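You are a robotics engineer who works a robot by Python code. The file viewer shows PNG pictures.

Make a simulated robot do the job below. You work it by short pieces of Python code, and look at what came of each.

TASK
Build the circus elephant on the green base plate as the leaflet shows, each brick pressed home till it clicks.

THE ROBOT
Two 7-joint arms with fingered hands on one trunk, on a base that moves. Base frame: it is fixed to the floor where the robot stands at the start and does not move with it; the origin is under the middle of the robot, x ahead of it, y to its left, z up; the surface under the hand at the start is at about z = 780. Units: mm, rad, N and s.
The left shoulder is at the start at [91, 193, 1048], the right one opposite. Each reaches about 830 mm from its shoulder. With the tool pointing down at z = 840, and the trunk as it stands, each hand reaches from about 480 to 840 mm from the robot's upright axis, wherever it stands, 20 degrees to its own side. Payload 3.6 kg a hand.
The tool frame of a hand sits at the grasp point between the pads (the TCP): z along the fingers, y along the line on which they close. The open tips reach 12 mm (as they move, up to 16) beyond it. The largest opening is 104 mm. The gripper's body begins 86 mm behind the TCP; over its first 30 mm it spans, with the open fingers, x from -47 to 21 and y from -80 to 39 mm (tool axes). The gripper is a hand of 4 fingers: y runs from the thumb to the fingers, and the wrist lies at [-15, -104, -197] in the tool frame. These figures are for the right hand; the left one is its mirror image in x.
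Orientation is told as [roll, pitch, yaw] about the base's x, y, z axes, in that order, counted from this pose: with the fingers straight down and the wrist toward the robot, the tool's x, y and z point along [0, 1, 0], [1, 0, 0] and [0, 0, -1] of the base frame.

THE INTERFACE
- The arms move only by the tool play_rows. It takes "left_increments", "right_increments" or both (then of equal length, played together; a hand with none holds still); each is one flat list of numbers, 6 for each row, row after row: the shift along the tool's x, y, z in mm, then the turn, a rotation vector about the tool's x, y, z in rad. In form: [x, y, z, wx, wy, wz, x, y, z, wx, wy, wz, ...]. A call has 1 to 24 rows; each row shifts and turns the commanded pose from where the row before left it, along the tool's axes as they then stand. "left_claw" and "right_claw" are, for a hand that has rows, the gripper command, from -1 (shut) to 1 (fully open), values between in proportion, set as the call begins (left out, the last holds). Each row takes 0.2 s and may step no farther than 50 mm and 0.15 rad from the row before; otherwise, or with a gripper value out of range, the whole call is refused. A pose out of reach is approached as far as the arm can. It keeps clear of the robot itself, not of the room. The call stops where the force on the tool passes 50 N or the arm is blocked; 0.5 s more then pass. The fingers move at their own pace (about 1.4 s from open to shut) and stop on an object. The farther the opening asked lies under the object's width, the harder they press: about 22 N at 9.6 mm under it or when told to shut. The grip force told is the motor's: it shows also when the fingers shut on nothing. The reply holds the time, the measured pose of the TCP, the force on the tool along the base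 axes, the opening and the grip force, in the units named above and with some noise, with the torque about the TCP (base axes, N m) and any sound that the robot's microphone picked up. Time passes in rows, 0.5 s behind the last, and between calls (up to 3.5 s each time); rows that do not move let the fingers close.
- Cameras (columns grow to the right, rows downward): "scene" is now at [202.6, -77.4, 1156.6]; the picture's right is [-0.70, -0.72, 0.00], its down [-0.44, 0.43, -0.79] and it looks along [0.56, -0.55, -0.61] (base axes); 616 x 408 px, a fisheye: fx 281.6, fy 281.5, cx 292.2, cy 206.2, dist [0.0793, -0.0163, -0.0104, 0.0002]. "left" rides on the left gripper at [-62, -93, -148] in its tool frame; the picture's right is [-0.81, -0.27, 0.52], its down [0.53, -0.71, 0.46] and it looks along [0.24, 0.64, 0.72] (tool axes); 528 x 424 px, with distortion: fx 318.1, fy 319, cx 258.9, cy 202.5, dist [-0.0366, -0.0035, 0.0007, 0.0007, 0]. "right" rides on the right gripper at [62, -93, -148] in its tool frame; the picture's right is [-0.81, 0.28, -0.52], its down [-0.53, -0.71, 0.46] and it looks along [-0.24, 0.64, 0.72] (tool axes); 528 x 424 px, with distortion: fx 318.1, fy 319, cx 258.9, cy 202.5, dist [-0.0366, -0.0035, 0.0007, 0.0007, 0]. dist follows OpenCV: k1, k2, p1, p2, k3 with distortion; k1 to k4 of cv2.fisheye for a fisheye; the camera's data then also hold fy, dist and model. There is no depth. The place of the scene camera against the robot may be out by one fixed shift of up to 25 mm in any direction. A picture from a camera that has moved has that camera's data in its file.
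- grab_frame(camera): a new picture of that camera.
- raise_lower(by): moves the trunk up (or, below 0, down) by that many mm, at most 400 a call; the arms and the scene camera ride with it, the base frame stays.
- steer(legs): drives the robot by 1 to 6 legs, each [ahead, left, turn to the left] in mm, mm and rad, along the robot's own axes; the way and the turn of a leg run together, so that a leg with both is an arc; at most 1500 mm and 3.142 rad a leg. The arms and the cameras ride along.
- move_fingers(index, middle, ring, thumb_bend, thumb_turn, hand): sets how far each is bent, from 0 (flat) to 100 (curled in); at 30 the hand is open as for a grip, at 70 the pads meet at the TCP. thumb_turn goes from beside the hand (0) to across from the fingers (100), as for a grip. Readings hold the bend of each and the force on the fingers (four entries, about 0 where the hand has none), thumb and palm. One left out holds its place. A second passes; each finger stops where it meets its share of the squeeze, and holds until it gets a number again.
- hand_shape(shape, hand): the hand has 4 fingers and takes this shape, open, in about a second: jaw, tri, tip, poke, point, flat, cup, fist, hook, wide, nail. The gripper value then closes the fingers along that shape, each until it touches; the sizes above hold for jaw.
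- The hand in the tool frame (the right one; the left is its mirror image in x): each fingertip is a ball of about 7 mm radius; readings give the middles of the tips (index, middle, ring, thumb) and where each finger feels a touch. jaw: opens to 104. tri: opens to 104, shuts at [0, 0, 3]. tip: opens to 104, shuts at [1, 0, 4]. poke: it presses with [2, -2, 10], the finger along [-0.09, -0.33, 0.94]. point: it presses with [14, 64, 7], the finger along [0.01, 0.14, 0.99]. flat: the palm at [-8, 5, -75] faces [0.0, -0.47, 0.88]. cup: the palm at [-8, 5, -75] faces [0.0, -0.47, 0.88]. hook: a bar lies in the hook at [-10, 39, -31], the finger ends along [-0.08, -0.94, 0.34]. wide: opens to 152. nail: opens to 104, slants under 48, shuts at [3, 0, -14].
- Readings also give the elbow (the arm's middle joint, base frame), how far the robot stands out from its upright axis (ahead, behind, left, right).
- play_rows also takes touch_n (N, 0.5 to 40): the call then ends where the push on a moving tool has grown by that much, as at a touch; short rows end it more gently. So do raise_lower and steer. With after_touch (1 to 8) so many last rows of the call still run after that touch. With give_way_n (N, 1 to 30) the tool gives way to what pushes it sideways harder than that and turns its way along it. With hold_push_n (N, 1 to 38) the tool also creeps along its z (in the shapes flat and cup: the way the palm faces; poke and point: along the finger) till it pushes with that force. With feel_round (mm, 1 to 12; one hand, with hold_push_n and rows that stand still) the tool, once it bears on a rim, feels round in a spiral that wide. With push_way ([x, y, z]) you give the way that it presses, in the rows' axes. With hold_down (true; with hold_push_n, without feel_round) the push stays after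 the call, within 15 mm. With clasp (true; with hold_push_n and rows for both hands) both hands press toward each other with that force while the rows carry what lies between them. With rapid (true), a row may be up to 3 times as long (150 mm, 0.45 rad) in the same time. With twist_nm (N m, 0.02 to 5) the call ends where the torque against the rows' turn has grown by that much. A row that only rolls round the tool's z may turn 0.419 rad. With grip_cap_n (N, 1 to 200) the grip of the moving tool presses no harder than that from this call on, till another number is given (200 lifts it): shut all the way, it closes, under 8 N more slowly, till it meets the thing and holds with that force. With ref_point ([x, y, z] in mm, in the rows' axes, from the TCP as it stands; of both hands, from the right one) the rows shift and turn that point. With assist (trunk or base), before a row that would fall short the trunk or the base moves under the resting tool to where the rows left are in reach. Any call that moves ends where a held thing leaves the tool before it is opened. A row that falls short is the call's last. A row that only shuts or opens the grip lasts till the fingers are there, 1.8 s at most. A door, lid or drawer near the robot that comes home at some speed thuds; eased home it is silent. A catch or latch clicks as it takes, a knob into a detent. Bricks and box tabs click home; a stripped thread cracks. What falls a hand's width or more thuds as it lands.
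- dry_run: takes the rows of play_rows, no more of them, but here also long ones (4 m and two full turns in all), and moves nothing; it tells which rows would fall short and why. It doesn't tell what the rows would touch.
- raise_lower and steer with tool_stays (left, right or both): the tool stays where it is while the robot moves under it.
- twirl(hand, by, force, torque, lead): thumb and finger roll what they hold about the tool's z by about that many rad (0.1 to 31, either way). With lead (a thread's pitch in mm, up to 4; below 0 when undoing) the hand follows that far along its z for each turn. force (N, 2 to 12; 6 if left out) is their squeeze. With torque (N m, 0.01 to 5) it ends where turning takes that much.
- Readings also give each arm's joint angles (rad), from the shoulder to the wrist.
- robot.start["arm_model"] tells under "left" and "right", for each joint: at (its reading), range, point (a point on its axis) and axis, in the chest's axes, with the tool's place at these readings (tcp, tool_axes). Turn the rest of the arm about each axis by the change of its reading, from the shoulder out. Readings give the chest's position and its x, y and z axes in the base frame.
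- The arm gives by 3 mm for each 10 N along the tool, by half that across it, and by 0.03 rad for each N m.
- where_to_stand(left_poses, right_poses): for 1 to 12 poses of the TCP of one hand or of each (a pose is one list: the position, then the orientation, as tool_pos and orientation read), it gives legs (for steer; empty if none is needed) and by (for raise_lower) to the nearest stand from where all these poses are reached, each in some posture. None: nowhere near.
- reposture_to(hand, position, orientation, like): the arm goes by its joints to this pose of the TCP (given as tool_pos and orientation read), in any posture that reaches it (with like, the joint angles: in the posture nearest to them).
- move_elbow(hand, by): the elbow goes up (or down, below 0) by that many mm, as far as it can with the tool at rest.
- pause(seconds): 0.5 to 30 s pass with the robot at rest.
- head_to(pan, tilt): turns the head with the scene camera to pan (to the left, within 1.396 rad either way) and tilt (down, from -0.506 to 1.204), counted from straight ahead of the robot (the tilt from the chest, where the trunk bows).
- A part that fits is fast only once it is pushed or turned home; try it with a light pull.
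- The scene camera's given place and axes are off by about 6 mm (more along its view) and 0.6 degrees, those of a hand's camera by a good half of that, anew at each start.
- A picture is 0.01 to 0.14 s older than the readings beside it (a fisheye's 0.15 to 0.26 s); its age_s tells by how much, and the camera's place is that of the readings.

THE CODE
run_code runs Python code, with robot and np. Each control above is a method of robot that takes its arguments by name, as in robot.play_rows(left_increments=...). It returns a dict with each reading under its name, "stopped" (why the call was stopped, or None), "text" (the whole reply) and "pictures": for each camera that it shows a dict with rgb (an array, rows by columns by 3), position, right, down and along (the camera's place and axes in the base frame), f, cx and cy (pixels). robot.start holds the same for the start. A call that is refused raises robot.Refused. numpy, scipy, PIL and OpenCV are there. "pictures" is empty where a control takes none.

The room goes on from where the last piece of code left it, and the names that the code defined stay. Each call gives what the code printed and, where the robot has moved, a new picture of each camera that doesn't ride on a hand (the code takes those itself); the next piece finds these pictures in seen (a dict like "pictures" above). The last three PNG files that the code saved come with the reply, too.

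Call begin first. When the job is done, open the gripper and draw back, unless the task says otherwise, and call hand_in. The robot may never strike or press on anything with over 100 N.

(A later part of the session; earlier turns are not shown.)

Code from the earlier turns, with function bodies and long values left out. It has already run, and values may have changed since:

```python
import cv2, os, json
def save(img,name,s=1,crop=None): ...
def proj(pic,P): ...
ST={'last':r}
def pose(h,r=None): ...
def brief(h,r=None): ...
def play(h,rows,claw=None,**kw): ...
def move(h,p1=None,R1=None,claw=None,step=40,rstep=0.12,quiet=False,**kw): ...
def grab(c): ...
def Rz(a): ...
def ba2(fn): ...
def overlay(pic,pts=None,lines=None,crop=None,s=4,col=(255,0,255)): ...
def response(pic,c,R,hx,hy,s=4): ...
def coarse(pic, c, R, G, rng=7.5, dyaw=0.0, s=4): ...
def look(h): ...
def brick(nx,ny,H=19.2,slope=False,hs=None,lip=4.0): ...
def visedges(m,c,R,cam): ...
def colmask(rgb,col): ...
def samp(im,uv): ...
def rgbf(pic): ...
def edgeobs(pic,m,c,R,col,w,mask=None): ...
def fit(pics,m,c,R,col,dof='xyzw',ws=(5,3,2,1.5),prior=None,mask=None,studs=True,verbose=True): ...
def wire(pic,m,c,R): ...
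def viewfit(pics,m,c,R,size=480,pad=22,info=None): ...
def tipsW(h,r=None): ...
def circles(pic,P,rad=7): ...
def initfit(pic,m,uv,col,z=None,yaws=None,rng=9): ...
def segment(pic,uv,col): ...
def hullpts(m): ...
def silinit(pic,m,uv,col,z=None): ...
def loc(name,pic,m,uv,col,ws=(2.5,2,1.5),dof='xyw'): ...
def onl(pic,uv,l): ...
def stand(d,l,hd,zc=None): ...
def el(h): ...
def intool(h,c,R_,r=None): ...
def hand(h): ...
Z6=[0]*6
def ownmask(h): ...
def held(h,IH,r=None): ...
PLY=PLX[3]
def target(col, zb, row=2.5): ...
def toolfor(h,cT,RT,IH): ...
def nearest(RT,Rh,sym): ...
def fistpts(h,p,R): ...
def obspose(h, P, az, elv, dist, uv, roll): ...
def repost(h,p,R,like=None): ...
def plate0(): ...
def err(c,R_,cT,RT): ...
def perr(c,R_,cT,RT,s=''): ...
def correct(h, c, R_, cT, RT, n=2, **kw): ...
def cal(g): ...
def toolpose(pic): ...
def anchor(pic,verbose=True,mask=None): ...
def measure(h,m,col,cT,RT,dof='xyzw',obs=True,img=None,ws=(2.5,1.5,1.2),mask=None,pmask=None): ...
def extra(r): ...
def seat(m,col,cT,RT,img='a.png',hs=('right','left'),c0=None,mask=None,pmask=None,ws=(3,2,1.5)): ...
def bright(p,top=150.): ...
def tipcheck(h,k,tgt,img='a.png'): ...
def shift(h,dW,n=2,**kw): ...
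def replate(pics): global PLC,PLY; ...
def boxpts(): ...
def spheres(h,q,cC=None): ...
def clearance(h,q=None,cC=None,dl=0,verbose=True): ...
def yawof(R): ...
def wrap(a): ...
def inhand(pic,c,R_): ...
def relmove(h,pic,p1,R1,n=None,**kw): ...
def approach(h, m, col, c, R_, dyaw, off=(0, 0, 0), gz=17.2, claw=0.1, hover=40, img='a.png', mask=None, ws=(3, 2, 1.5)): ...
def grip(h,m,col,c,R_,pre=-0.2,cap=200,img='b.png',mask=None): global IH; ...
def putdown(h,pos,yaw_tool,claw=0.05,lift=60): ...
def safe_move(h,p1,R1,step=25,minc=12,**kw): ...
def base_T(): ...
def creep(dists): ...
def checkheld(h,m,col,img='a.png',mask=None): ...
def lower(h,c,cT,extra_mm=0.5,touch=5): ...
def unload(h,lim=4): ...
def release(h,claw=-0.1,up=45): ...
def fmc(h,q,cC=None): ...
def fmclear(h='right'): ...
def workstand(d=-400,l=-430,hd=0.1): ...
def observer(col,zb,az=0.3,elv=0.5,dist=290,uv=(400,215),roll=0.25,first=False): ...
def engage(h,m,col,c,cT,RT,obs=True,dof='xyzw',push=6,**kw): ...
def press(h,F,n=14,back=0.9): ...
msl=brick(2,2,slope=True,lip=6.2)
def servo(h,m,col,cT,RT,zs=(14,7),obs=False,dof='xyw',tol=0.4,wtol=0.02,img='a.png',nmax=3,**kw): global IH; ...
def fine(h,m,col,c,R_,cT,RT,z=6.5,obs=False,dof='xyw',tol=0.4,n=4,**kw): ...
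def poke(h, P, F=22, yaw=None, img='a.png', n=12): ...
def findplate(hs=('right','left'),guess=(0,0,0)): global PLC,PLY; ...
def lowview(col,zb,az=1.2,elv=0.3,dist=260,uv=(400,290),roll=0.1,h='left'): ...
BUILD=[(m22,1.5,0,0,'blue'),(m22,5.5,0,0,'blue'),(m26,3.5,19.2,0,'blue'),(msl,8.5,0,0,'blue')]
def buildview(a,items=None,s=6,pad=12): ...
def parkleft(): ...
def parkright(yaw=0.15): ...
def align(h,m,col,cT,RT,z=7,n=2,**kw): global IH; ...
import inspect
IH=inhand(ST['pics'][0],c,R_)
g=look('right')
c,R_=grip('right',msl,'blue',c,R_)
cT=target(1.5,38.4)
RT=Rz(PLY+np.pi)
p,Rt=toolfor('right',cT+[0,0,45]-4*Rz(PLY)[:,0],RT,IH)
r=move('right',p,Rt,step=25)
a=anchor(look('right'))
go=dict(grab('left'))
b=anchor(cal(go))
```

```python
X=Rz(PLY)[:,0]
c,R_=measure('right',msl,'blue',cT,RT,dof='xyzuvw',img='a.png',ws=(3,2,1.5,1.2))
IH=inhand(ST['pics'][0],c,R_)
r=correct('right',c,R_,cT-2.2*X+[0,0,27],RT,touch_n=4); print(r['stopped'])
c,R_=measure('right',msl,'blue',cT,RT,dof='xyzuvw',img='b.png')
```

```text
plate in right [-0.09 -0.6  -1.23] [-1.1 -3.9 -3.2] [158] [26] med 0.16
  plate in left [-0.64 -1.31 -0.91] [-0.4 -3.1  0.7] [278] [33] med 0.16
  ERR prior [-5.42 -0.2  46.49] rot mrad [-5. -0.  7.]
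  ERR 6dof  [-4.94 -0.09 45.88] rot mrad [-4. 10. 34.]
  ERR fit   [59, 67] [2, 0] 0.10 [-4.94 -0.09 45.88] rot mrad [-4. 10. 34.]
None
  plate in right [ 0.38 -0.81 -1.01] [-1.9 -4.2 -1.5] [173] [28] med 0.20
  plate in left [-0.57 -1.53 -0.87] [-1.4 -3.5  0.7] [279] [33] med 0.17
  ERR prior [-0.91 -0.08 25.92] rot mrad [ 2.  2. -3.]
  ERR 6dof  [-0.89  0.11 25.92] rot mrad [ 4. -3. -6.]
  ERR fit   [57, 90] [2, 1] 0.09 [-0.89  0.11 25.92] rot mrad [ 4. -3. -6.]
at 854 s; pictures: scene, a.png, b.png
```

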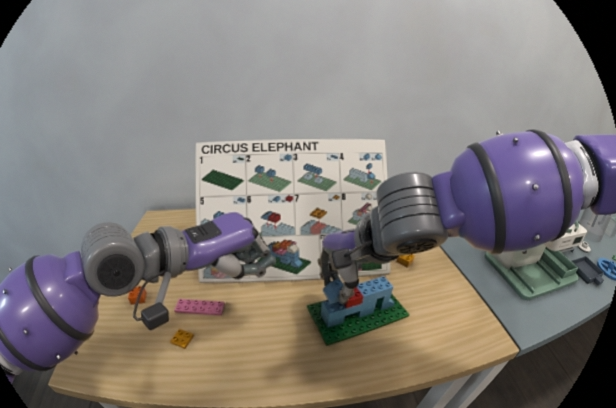

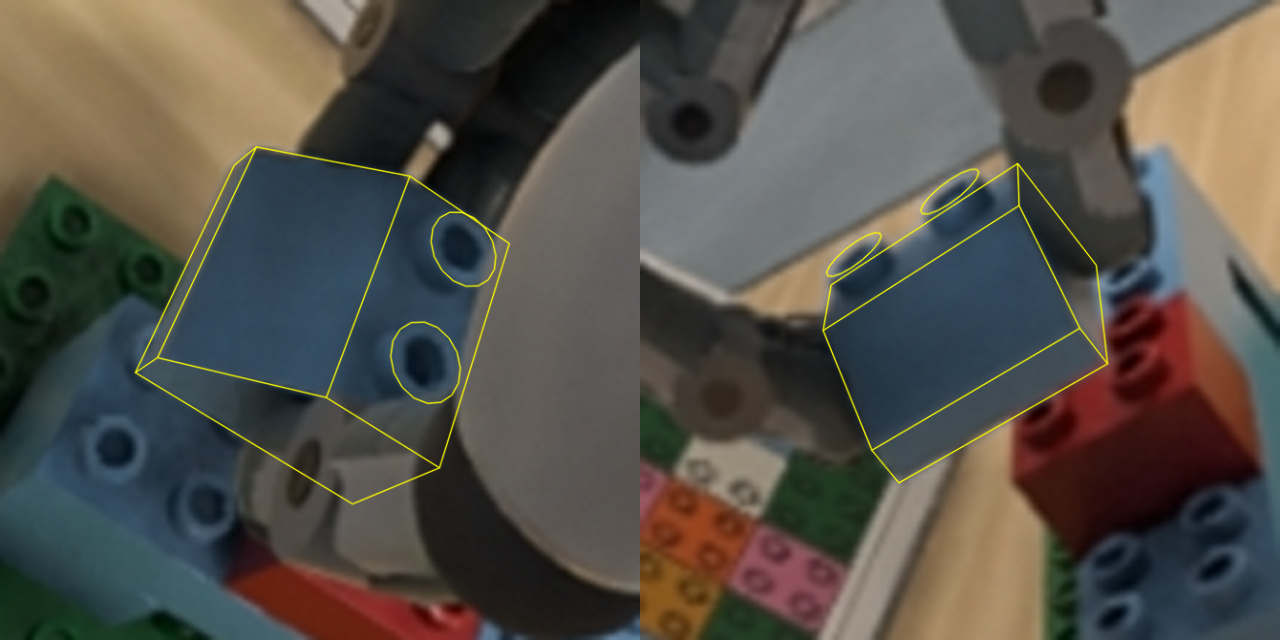

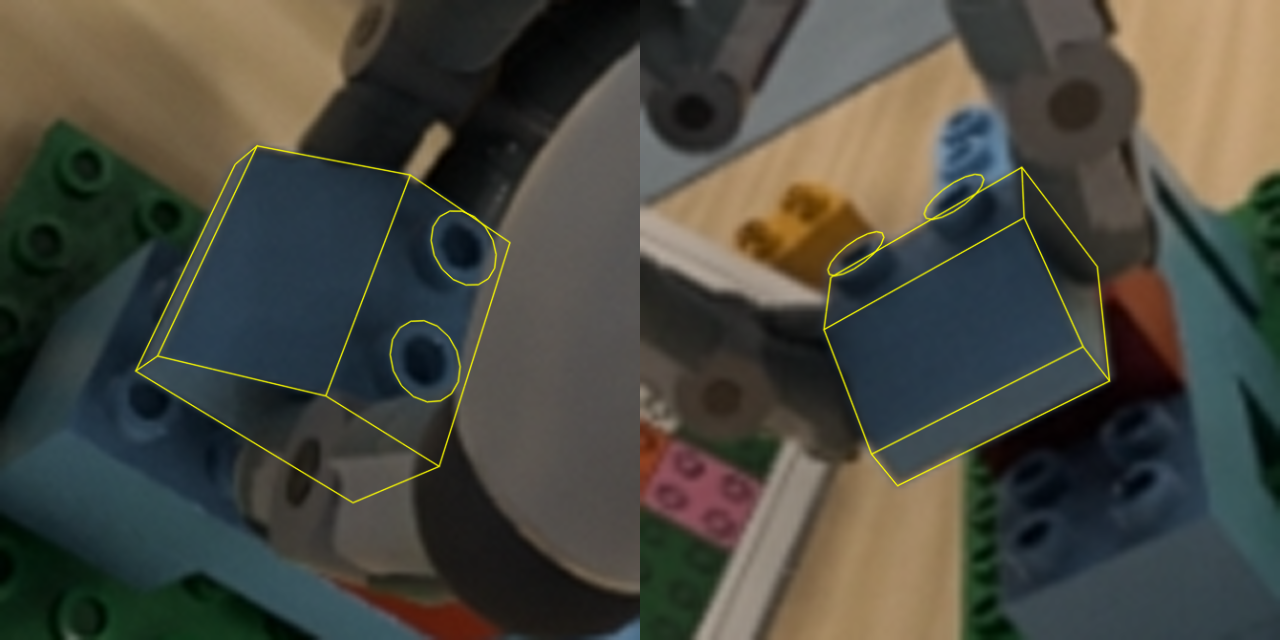

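```python
IH=inhand(ST['pics'][0],c,R_)
shift('right',-0.8*X+[0,0,-2],n=1)
r=shift('right',[0,0,-16.5],n=8,touch_n=3); brief('right')
c,R_=measure('right',msl,'blue',cT,RT,dof='xyzuvw',img='b.png')
```

```text
right t 856.5 pos [454.2, -540.2, 846.6] o [-0.013, -0.006, -0.089] F [-0.9, -0.6, 0.3] M [-0.03, -0.04, -0.01] w 23.9 g 22.1 stopped None []
  plate in right [ 0.36 -0.   -0.59] [-2.8 -2.9 -1.5] [180] [25] med 0.18
  plate in left [-0.61 -1.84 -1.02] [-3.4 -6.8  0.8] [258] [30] med 0.16
  ERR prior [-0.95 -0.26  7.82] rot mrad [ 4. -1. -5.]
  ERR 6dof  [-1.82 -0.46  8.25] rot mrad [ -2.  15. -18.]
  ERR fit   [51, 48] [2, 0] 0.13 [-1.82 -0.46  8.25] rot mrad [ -2.  15. -18.]
at 857 s; pictures: scene, b.png
```

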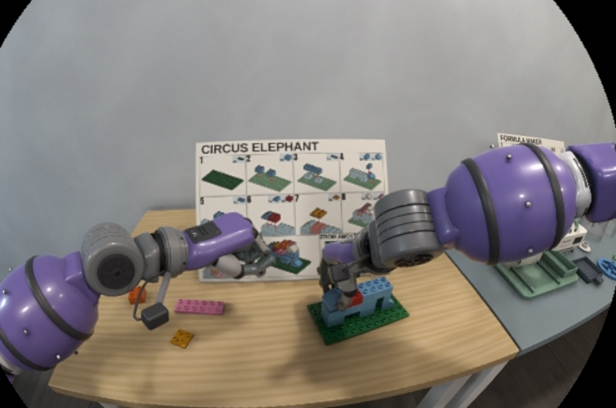

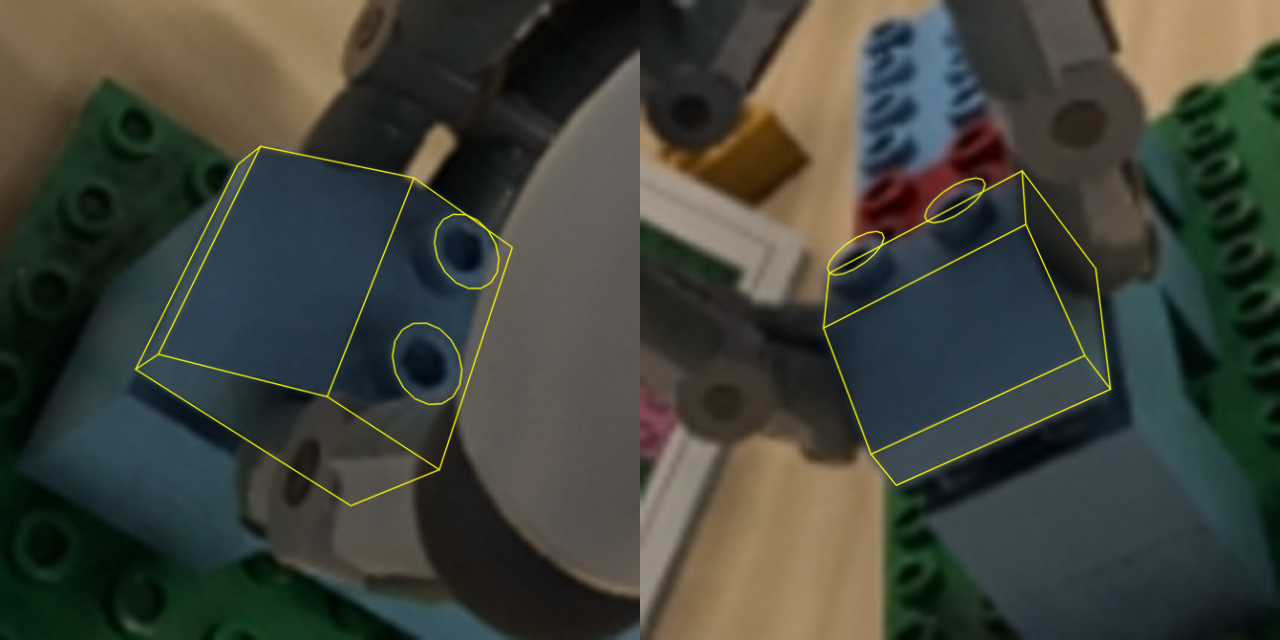

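```python
ch,Rh=ST['m']['prior']; cm=(c+ch)/2
shift('right',cT+[0,0,6.5]-cm,n=2,touch_n=3); brief('right')
c,R_=measure('right',msl,'blue',cT,RT,dof='xyzw',img='b.png')
```

```text
right t 857.8 pos [454.1, -540.8, 844.8] o [-0.013, -0.006, -0.089] F [0.1, 0.0, -0.7] M [-0.01, 0.02, -0.03] w 23.9 g 21.7 stopped None []
  plate in right [ 0.06 -1.05 -0.67] [-4.2 -3.4 -1.8] [173] [27] med 0.18
  plate in left [-0.61 -1.64 -0.99] [-2.3 -5.4  0.7] [257] [31] med 0.16
  ERR prior [-0.52  0.81  6.67] rot mrad [ 3. -1. -6.]
  ERR 6dof  [-1.38  0.75  6.91] rot mrad [ -4.  23. -13.]
  ERR fit   [57, 57] [2, 0] 0.12 [-1.23  0.7   7.  ] rot mrad [  3.  -1. -24.]
at 858 s; pictures: scene, b.png
```

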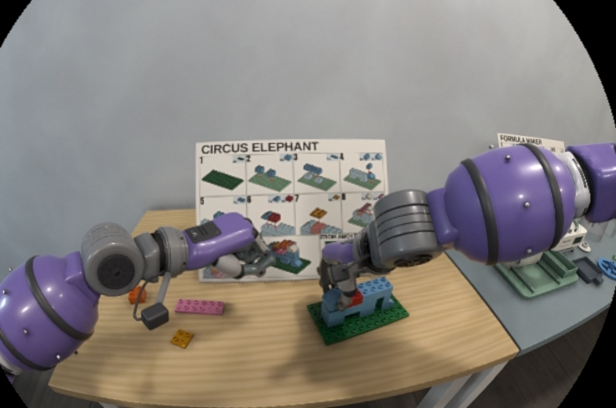

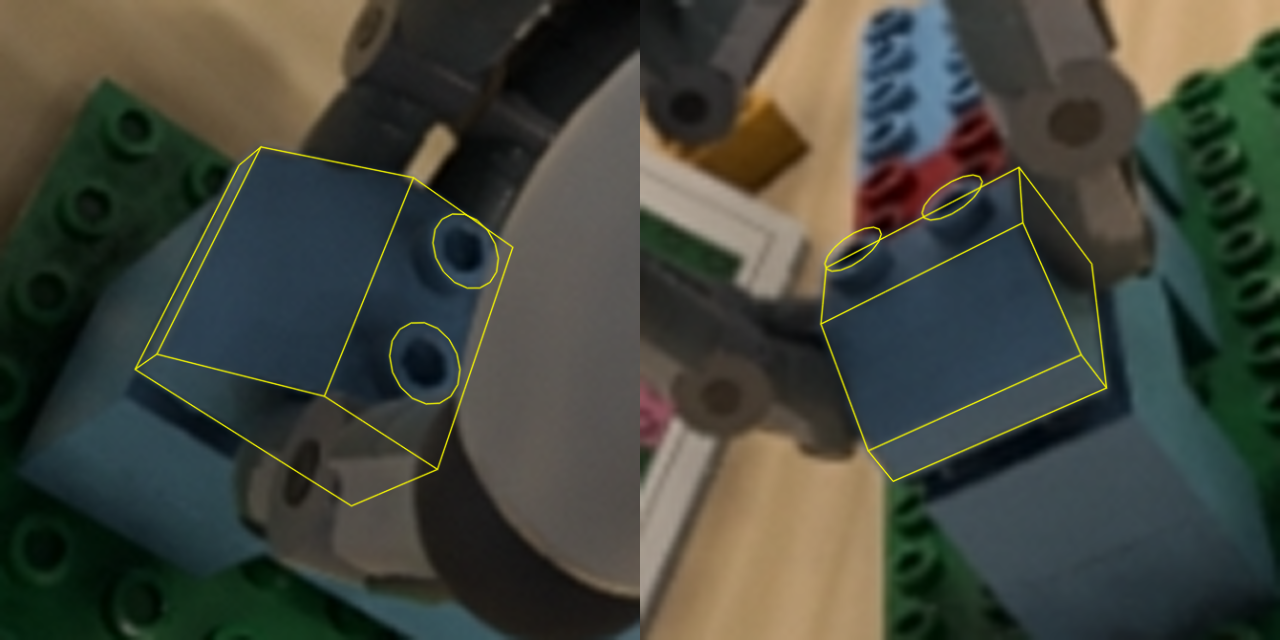

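```python
IH=inhand(ST['pics'][0],c,R_)
r=correct('right',c,R_,cT+[0,0,6.6],RT@Rz(-0.006),touch_n=3); brief('right')
c,R_=measure('right',msl,'blue',cT,RT,dof='xyzw',img='b.png')
```

```text
right t 859.0 pos [453.5, -542.6, 843.7] o [-0.011, -0.006, -0.074] F [0.0, -1.1, 0.1] M [0.0, 0.02, -0.02] w 23.9 g 22.1 stopped None []
  plate in right [ 0.2  -0.52 -0.65] [-2.8 -4.8 -1.9] [162] [26] med 0.20
  plate in left [-0.39 -1.89 -1.09] [-2.9 -6.9  1.5] [269] [31] med 0.17
  ERR prior [0.23 0.12 5.96] rot mrad [ 4. -1. -9.]
  ERR 6dof  [ 0.01 -0.03  6.2 ] rot mrad [ 4.  6. -8.]
  ERR fit   [53, 50] [2, 0] 0.11 [ 0.11 -0.01  6.14] rot mrad [  4.  -1. -11.]
at 860 s; pictures: scene, b.png
```

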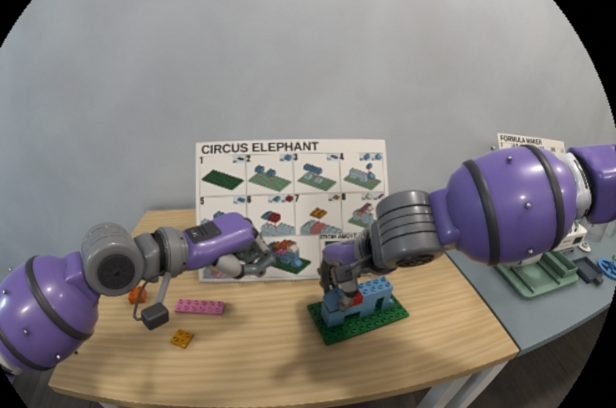

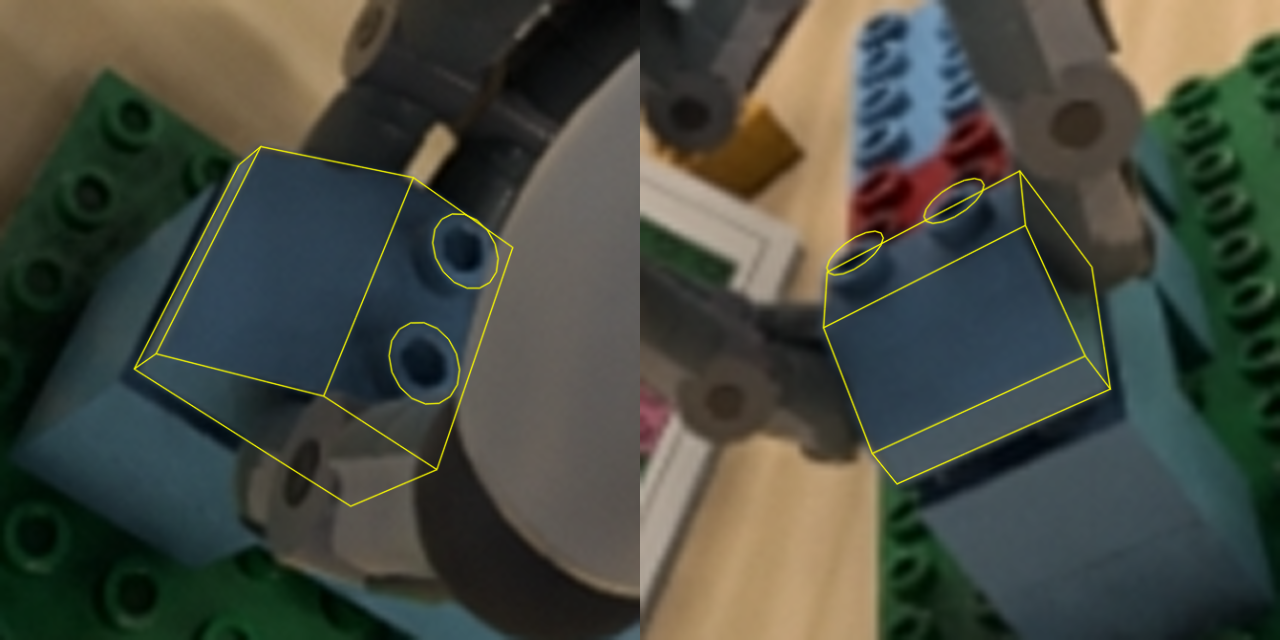

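```python
c,R_=engage('right',msl,'blue',c,cT,RT,dof='xyzw',push=6)
```

```text
right t 861.8 pos [453.4, -542.2, 841.0] o [-0.011, -0.006, -0.074] F [0.5, 0.0, 1.6] M [0.02, -0.02, -0.03] w 24.1 g 22.2 stopped stopped in row 7 (right hand): the force on the tool changed by as much as was asked; the commanded pose now lies on the row's line, as far along as the tool got []
right t 863.1 pos [453.4, -542.1, 840.7] o [-0.012, -0.007, -0.073] F [-0.8, -0.9, 5.7] M [0.01, 0.07, -0.03] w 24.2 g 22.2 stopped None []
{'stopped': None, 'stops so far': 2} [-0.59, -1.07, 5.24]
  plate in right [ 0.5  -1.06 -1.06] [-6.2 -6.8 -1.8] [166] [25] med 0.19
  plate in left [-0.61 -1.45 -1.59] [-2.  -4.3 -0.2] [245] [32] med 0.15
  ERR prior [-0.1   0.02  4.03] rot mrad [  2.   2. -10.]
  ERR 6dof  [-0.32  0.08  4.31] rot mrad [ -4.  18. -18.]
  ERR fit   [53, 78] [2, 0] 0.11 [-0.17  0.01  4.55] rot mrad [  2.   2. -23.]
at 864 s; pictures: scene, a.png
```

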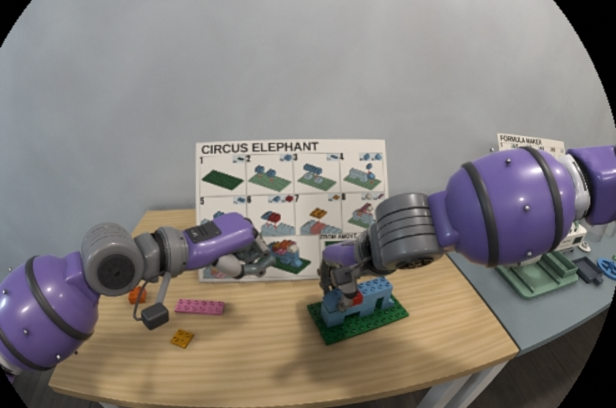

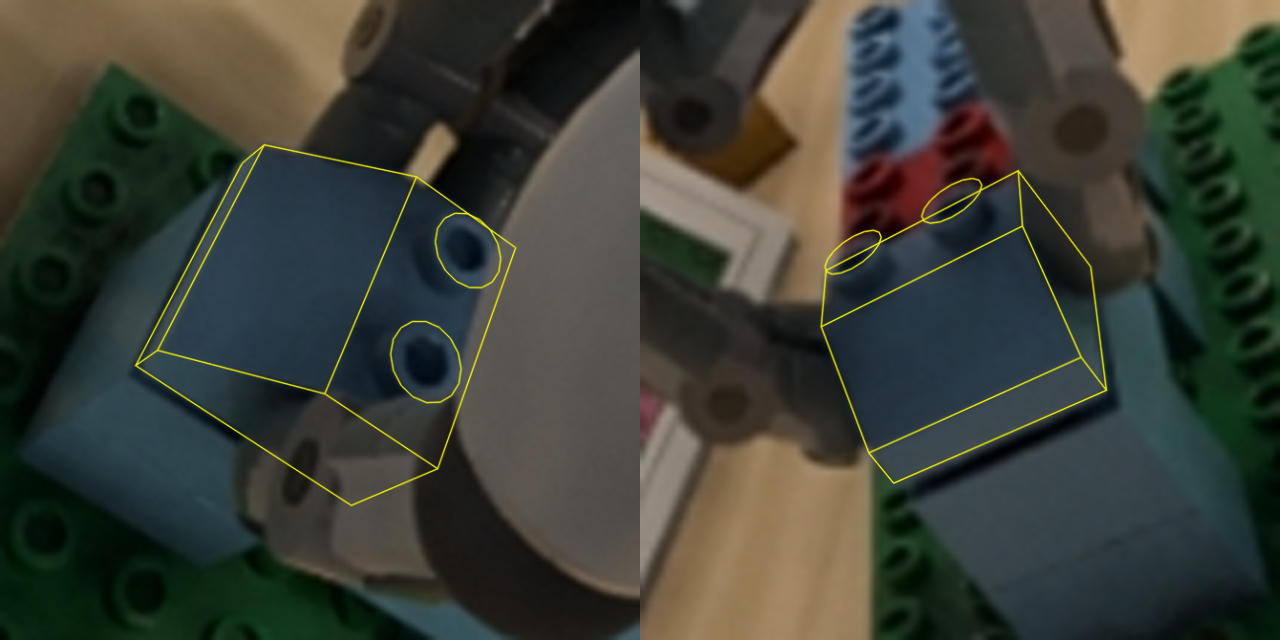

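```python
r=play('right',[[0,0,0,0,0,-0.007]]*4+[Z6]*3,hold_push_n=5,ref_point=[float(x) for x in IH[0]]); brief('right'); print(extra(r))
c,R_=measure('right',msl,'blue',cT,RT,dof='xyzw',img='b.png')
```

```text
right t 865.4 pos [453.5, -542.3, 840.7] o [-0.009, -0.006, -0.044] F [-0.8, -0.7, 5.0] M [0.01, 0.03, -0.07] w 24.4 g 21.7 stopped None []
{'stopped': None, 'stops so far': 2}
  plate in right [ 0.41 -0.9  -1.55] [-6.  -6.8 -0.3] [172] [26] med 0.17
  plate in left [-0.33 -1.52 -1.66] [-2.1 -3.   1.4] [249] [31] med 0.13
  ERR prior [-0.08 -0.27  4.33] rot mrad [ 1.  5. 19.]
  ERR 6dof  [-0.57 -0.16  4.54] rot mrad [ -7.  18. -11.]
  ERR fit   [41, 71] [2, 0] 0.12 [-0.38 -0.22  4.78] rot mrad [  1.   5. -11.]
at 866 s; pictures: scene, b.png
```

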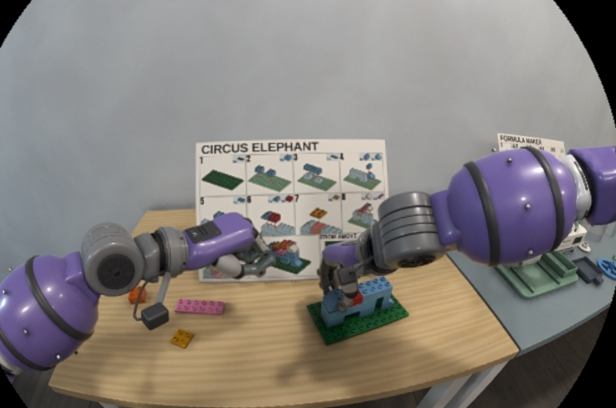

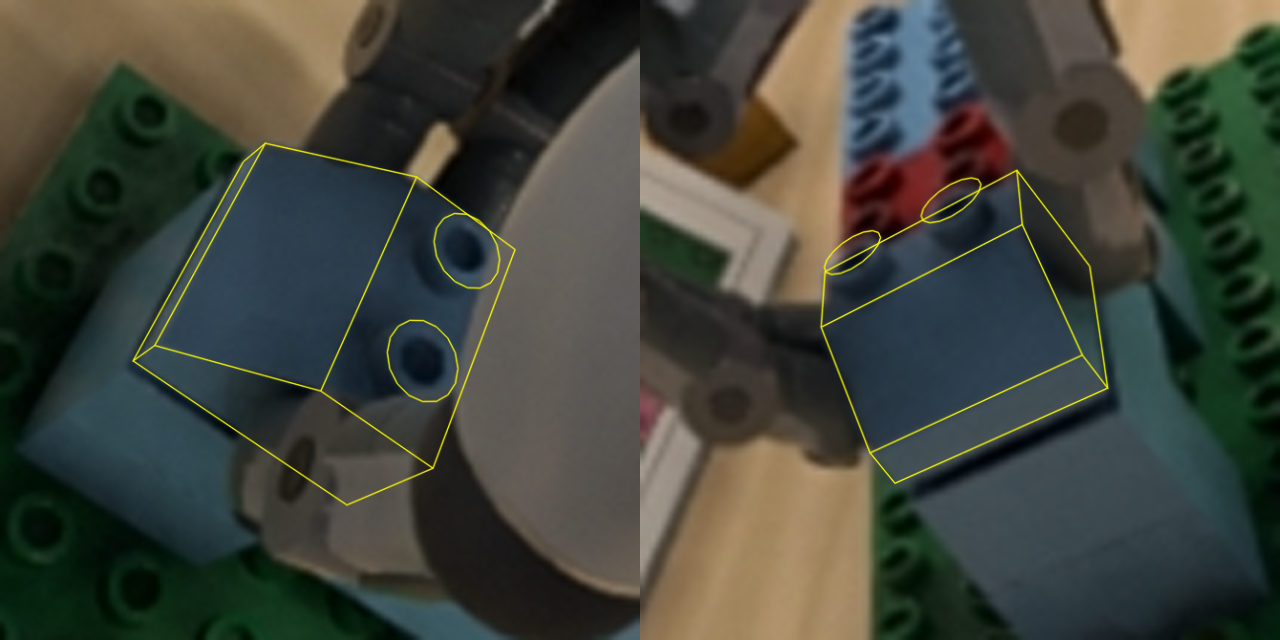

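```python
hand('right')
p_,Rt=pose('right'); d=Rt.T@(Rz(PLY)@np.array([0.9,0.3,0]))/4
r=play('right',[[d[0],d[1],0,0,0,0]]*4+[Z6]*3,hold_push_n=4); brief('right'); print(extra(r)); hand('right')
c,R_=measure('right',msl,'blue',cT,RT,dof='xyzw',img='b.png')
```

```text
w 24.4 g 22.0 tips [[8.8, 20.6, 3.1], [-9.2, 18.2, 3.8], [-24.6, -4.2, -65.8], [1.7, -20.6, 2.7]] ff [10.7, 11.1, 0.0, 0.0, 22.5, 0.0] F [-0.7, -1.3, 4.8] None
right t 867.5 pos [453.5, -542.1, 840.7] o [-0.009, -0.006, -0.046] F [-0.7, 0.1, 4.3] M [0.03, -0.02, -0.13] w 24.4 g 22.3 stopped None []
{'stopped': None, 'stops so far': 2}
   w 24.4 g 22.3 tips [[8.8, 20.6, 3.1], [-9.2, 18.2, 3.8], [-24.6, -4.2, -65.8], [1.2, -20.6, 2.4]] ff [10.8, 11.4, 0.0, 0.0, 22.6, 0.0] F [-0.7, 0.1, 4.3] None
  plate in right [ 0.28 -0.49 -1.12] [-3.7 -3.9  0.3] [171] [26] med 0.21
  plate in left [-0.27 -1.57 -1.71] [-2.4 -3.2  1.8] [246] [30] med 0.15
  ERR prior [ 0.07 -0.19  3.8 ] rot mrad [ 4.  3. 17.]
  ERR 6dof  [-0.64 -0.44  4.48] rot mrad [-9. 22. -8.]
  ERR fit   [52, 63] [2, 0] 0.12 [-0.29 -0.37  4.71] rot mrad [  4.   3. -17.]
at 868 s; pictures: scene, b.png
```

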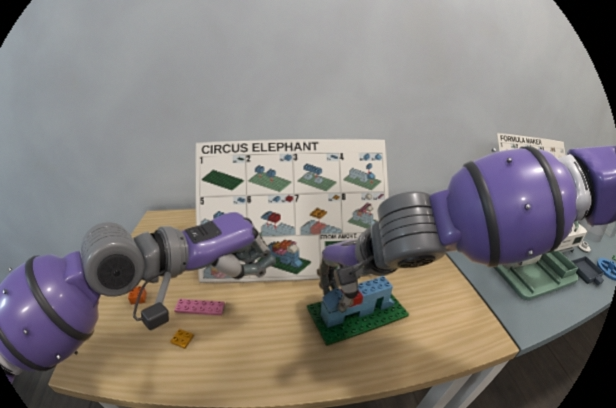

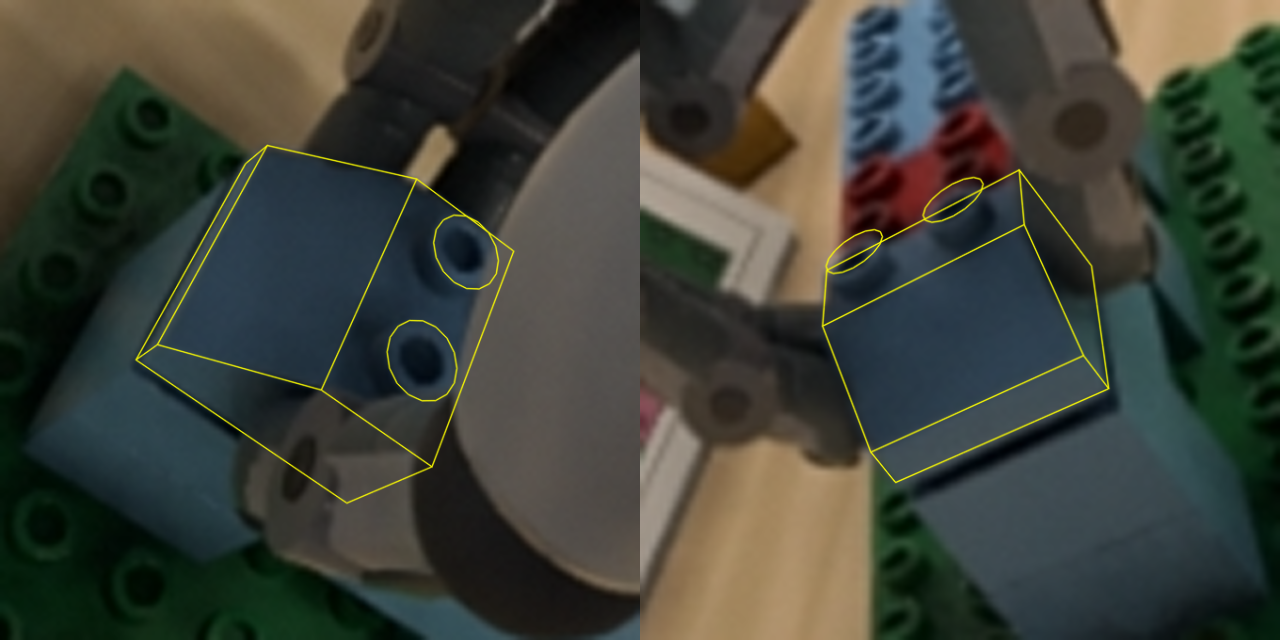

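```python
pics=ST['pics']; L=pics[1]
def unwarp(pic,O,U,V,su,sv,res=20):
    u=np.arange(su[0],su[1],1/res); v=np.arange(sv[1],sv[0],-1/res)
    Pw=O+u[None,:,None]*U+v[:,None,None]*V
    q=proj(pic,Pw.reshape(-1,3)).reshape(len(v),len(u),2).astype(np.float32)
    im=cv2.remap(np.asarray(pic['rgb']).astype(np.float32),q[...,0],q[...,1],cv2.INTER_CUBIC)
    return im,u,v
Y=Rz(PLY)[:,1]; Zv=np.array([0,0,1.])
im,u,v=unwarp(L,cT-15.9*X,-Y,Zv,(-25,25),(-22,16))
im=np.clip(im*2.2,0,255).astype(np.uint8).copy()
for z in range(-20,16,2):
    y=int((16-z)*20); cv2.line(im,(0,y),(25 if z else 80,y),(255,255,0),1); cv2.putText(im,str(z),(28,y+4),0,0.4,(255,255,0),1)
for x in(-15.9,15.9): cv2.line(im,(int((x+25)*20),0),(int((x+25)*20),im.shape[0]),(255,255,0),1)
save(im,'a.png')
```

```text
at 868 s; pictures: a.png
```

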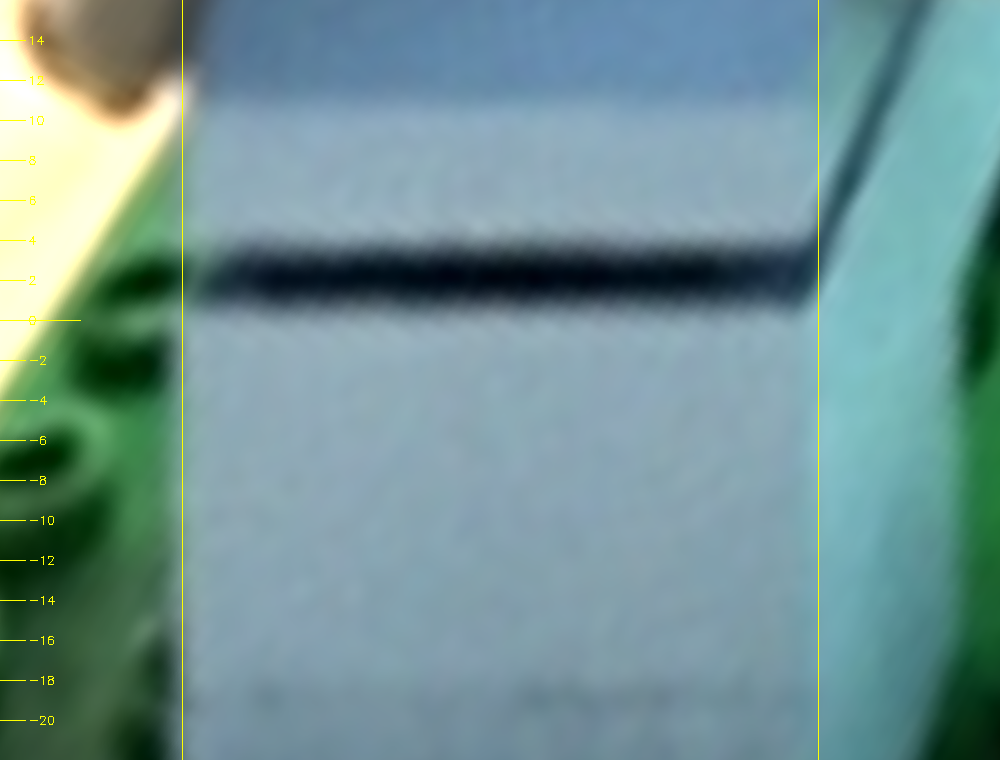

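```python
def gapview(pic,O,U,su=(-25,25),sv=(-10,14),g=2.2,res=20,half=15.9):
    im,u,v=unwarp(pic,O,U,Zv,su,sv,res); im=np.clip(im*g,0,255).astype(np.uint8).copy()
    for z in range(int(sv[0]),int(sv[1]),2):
        y=int((sv[1]-z)*res); cv2.line(im,(0,y),(25 if z else 80,y),(255,255,0),1); cv2.putText(im,str(z),(28,y+4),0,0.4,(255,255,0),1)
    for x in(-half,half): cv2.line(im,(int((x-su[0])*res),0),(int((x-su[0])*res),im.shape[0]),(255,255,0),1)
    return im
p_,Rt=pose('right'); d=Rt.T@(Rz(PLY)@np.array([0,1.2,0]))/4
r=play('right',[[d[0],d[1],0,0,0,0]]*4+[Z6]*3,hold_push_n=4); brief('right'); print(extra(r),r.get('right_mean force')); hand('right')
c,R_=measure('right',msl,'blue',cT,RT,dof='xyzw',img=None)
save(gapview(ST['pics'][1],cT-15.9*X,-Y),'a.png')
```

```text
right t 869.6 pos [454.7, -541.4, 842.1] o [-0.009, -0.004, -0.043] F [-1.6, 1.1, 4.4] M [0.03, 0.02, -0.05] w 24.2 g 22.0 stopped None []
{'stopped': None, 'stops so far': 2} [-0.85, -0.13, 3.98]
   w 24.2 g 22.0 tips [[8.8, 20.6, 3.1], [-9.6, 20.0, 4.0], [-24.6, -4.2, -65.8], [0.3, -21.0, 3.4]] ff [9.6, 12.3, 0.0, 0.1, 23.2, 0.1] F [-1.6, 1.1, 4.4] None
  plate in right [ 3.73 -1.75 -0.64] [-7.3 -9.4 38.2] [173] [24] med 0.15
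  plate in left [ 2.84 -2.26 -1.41] [ 0.  -0.3 38.5] [225] [32] med 0.12
  ERR prior [-0.97 -0.16  4.46] rot mrad [ -2.   6. -19.]
  ERR 6dof  [-1.3  -0.51  4.64] rot mrad [-23.  47.  -8.]
  ERR fit   [37, 55] [2, 0] 0.10 [-0.88 -0.44  5.15] rot mrad [ -2.   6. -22.]
at 870 s; pictures: scene, a.png
```

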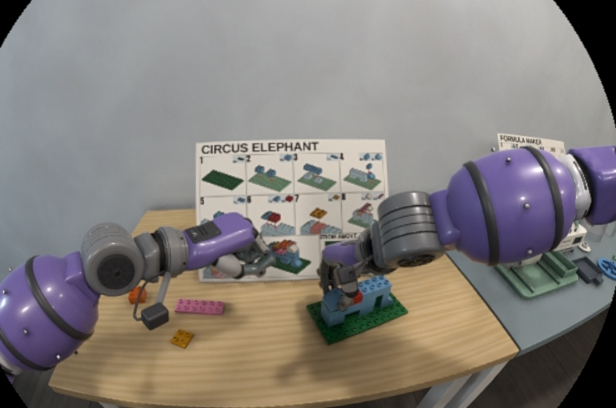

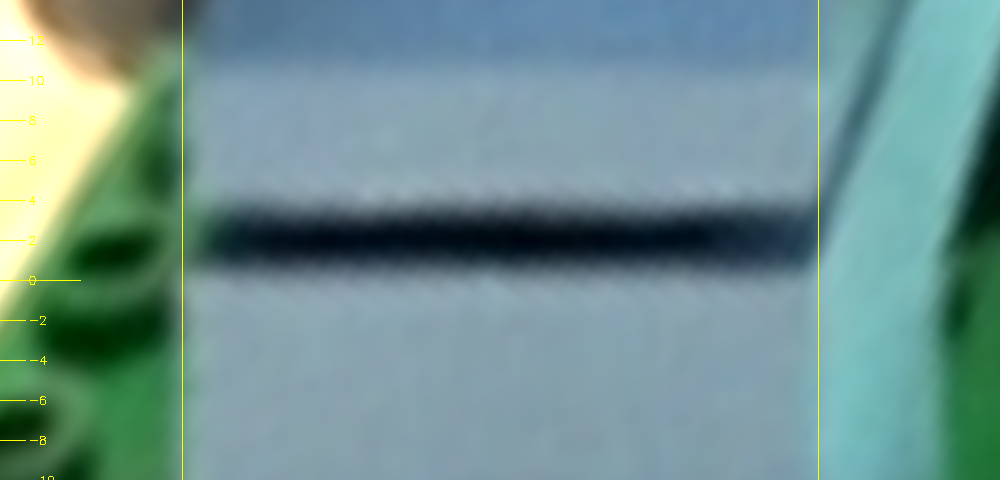

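```python
replate(ST['pics']); cT=target(1.5,38.4); RT=Rz(PLY+np.pi); X=Rz(PLY)[:,0]; Y=Rz(PLY)[:,1]
r=play('right',[Z6]*8,hold_push_n=12); brief('right'); print(extra(r),r.get('right_mean force')); hand('right')
c,R_=measure('right',msl,'blue',cT,RT,dof='xyzw',img='b.png')
save(gapview(ST['pics'][1],cT-15.9*X,-Y),'a.png')
```

```text
plate now [ 449.68 -595.9   788.72] [ 176.06 -554.9   788.72] -1.6476 moved [ 9.47 14.61  0.  ]
right t 872.3 pos [455.3, -541.3, 838.6] o [-0.009, -0.009, -0.043] F [-1.7, -0.9, 9.8] M [0.07, 0.05, -0.08] w 23.5 g 22.1 stopped None []
{'stopped': None, 'stops so far': 2} [-2.07, -1.17, 10.04]
   w 23.5 g 22.1 tips [[8.9, 19.6, 3.9], [-9.8, 18.8, 4.1], [-24.6, -4.2, -65.8], [0.3, -21.0, 3.4]] ff [9.9, 11.5, 0.1, 0.1, 23.6, 0.0] F [-1.7, -0.9, 9.8] None
  plate in right [ 1.22  1.   -0.28] [-3.8 -2.9  1.9] [175] [25] med 0.16
  plate in left [-0.12 -0.96 -1.57] [-2.8  1.2  0.1] [285] [31] med 0.17
  ERR prior [-0.43  0.24  0.5 ] rot mrad [  8.   2. -21.]
  ERR 6dof  [-0.4  -0.39  1.67] rot mrad [-5. 28. -7.]
  ERR fit   [47, 63] [2, 1] 0.13 [ 0.18 -0.02  1.24] rot mrad [ 8.  2. -4.]
at 873 s; pictures: scene, b.png, a.png
```

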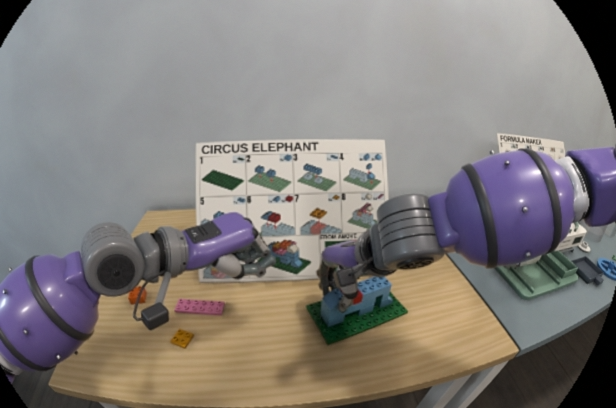

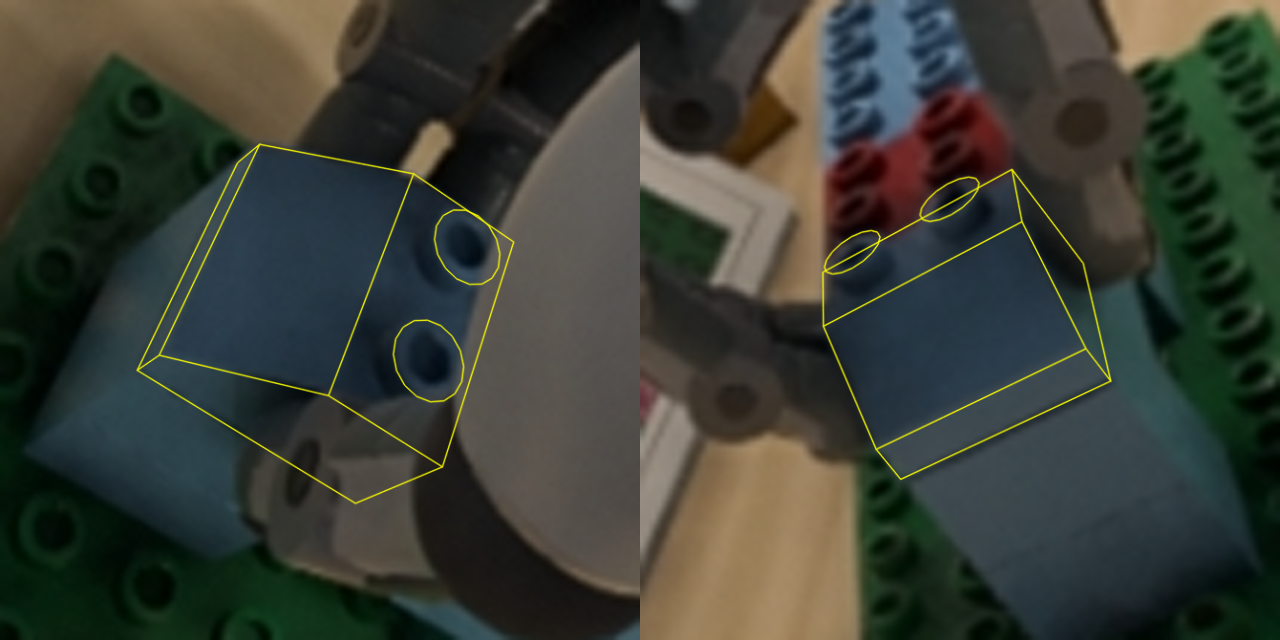

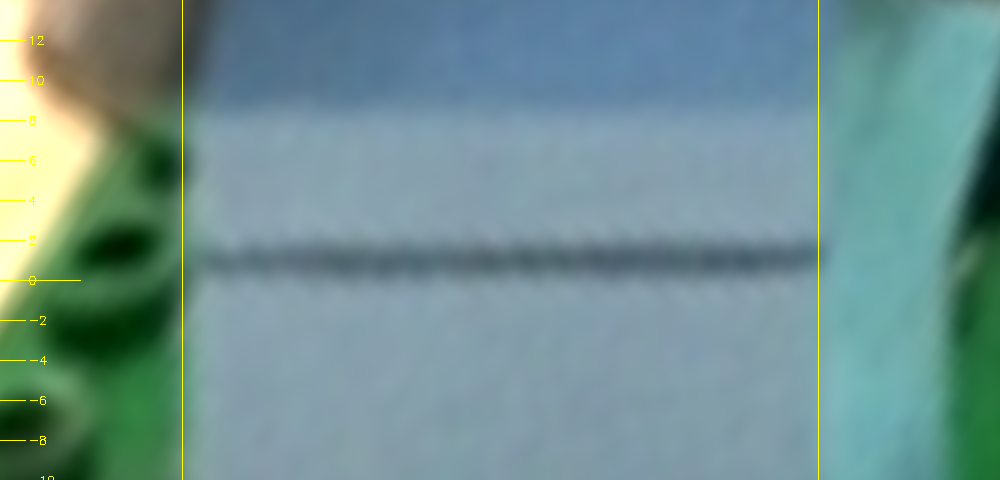

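```python
r=press('right',24); print(r.get('heard'))
c,R_=measure('right',msl,'blue',cT,RT,dof='xyzw',img=None)
save(gapview(ST['pics'][1],cT-15.9*X,-Y),'a.png')
```

```text
right t 875.7 pos [456.2, -540.6, 836.0] o [-0.012, -0.012, -0.044] F [-2.1, -3.0, 23.2] M [0.03, 0.06, -0.05] w 25.8 g 22.0 stopped None [('heard', 'click')]
{'stopped': None, 'heard': 'click', 'stops so far': 2} [-2.47, -2.4, 23.71] [[8.1, 15.7, 2.7], [-9.5, 14.2, 2.3], None, [-0.1, -16.6, 2.7]]
   w 25.8 g 22.0 tips [[8.4, 18.4, 3.1], [-8.8, 19.3, 3.0], [-24.6, -4.2, -65.8], [0.3, -20.5, 1.9]] ff [11.0, 12.5, 0.0, 0.0, 25.8, 0.0] F [-2.1, -3.0, 23.2] None
click
  plate in right [ 0.84  0.95 -0.69] [-4.6 -6.3  2.2] [170] [25] med 0.19
  plate in left [ 0.61 -1.13 -1.25] [-2.3 -2.3  2.9] [262] [31] med 0.19
  ERR prior [-0.83  0.79 -1.08] rot mrad [  8.   0. -22.]
  ERR 6dof  [-1.03  0.08  0.57] rot mrad [-12.  55.  15.]
  ERR fit   [46, 63] [2, 2] 0.10 [0.08 0.46 0.39] rot mrad [8. 0. 9.]
at 876 s; pictures: scene, a.png
```

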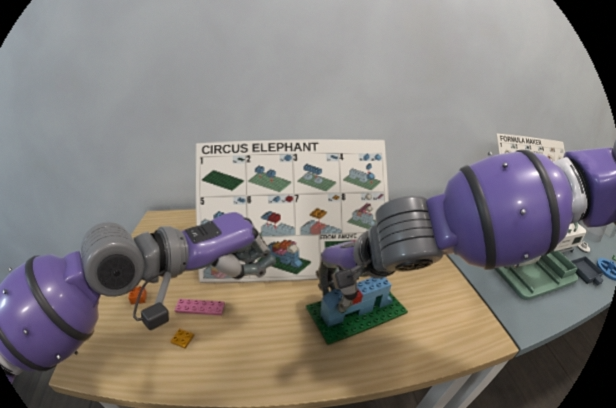

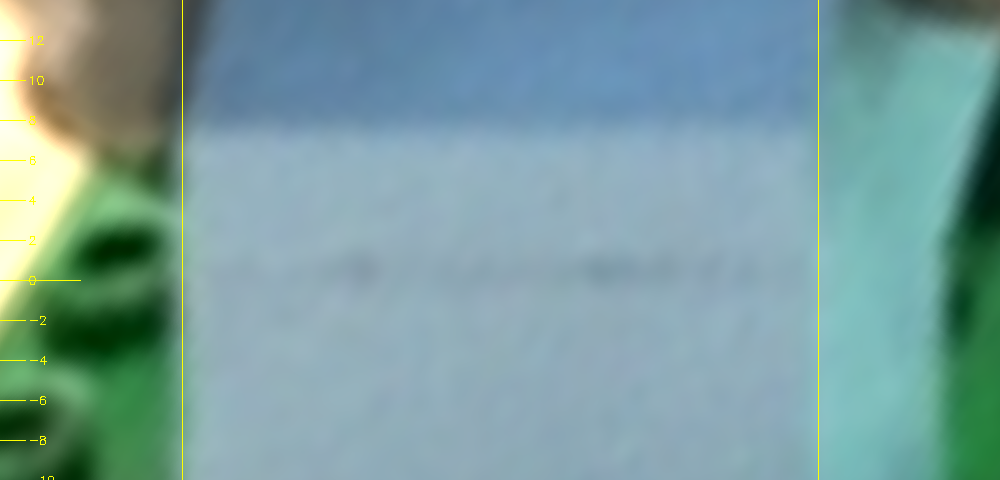

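```python
release('right',claw=-0.1,up=45)
c,R_=seat(msl,'blue',cT,RT); replate(ST['pics'])
BUILD.append((msl,1.5,38.4,np.pi,'blue'))
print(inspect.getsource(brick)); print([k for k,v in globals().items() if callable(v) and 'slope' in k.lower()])
print({k:(v.shape if hasattr(v,'shape') else v) for k,v in msl.items()})
```

```text
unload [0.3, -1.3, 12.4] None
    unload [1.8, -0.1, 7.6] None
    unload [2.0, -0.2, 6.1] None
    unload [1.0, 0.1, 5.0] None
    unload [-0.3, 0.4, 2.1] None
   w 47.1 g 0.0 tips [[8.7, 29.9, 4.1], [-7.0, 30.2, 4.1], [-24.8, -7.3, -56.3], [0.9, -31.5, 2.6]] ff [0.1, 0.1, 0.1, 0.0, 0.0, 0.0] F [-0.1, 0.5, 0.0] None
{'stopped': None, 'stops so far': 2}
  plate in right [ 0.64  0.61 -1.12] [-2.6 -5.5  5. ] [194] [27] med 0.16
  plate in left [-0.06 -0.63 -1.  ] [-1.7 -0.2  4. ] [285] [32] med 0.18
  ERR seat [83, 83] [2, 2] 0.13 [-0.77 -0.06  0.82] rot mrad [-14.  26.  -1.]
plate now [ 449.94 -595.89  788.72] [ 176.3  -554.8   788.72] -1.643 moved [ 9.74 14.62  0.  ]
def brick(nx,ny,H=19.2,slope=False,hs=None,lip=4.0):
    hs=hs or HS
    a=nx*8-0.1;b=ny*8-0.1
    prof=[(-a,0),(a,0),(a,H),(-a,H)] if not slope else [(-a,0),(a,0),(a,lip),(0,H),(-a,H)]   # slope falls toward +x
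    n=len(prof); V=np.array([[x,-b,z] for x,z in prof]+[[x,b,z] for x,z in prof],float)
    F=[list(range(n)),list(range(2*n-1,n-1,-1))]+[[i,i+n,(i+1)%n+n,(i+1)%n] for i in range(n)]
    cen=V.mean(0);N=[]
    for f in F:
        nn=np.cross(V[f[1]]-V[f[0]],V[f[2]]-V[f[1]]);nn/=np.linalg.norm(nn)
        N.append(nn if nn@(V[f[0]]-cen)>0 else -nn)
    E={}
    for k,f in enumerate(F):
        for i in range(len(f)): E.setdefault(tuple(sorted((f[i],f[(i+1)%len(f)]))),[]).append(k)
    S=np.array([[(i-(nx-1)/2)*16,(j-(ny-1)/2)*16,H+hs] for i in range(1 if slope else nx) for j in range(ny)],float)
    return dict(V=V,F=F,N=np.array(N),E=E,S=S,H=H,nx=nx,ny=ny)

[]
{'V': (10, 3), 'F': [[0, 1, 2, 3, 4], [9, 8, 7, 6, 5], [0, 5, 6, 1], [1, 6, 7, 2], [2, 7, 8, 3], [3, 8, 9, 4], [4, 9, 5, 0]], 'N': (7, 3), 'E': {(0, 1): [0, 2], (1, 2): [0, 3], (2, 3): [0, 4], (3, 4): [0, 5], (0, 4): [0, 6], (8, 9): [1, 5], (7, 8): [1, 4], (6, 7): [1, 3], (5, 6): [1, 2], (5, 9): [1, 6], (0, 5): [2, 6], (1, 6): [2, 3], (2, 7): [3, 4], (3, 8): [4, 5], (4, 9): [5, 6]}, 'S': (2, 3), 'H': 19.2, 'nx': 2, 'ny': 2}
at 883 s; pictures: scene, a.png
```

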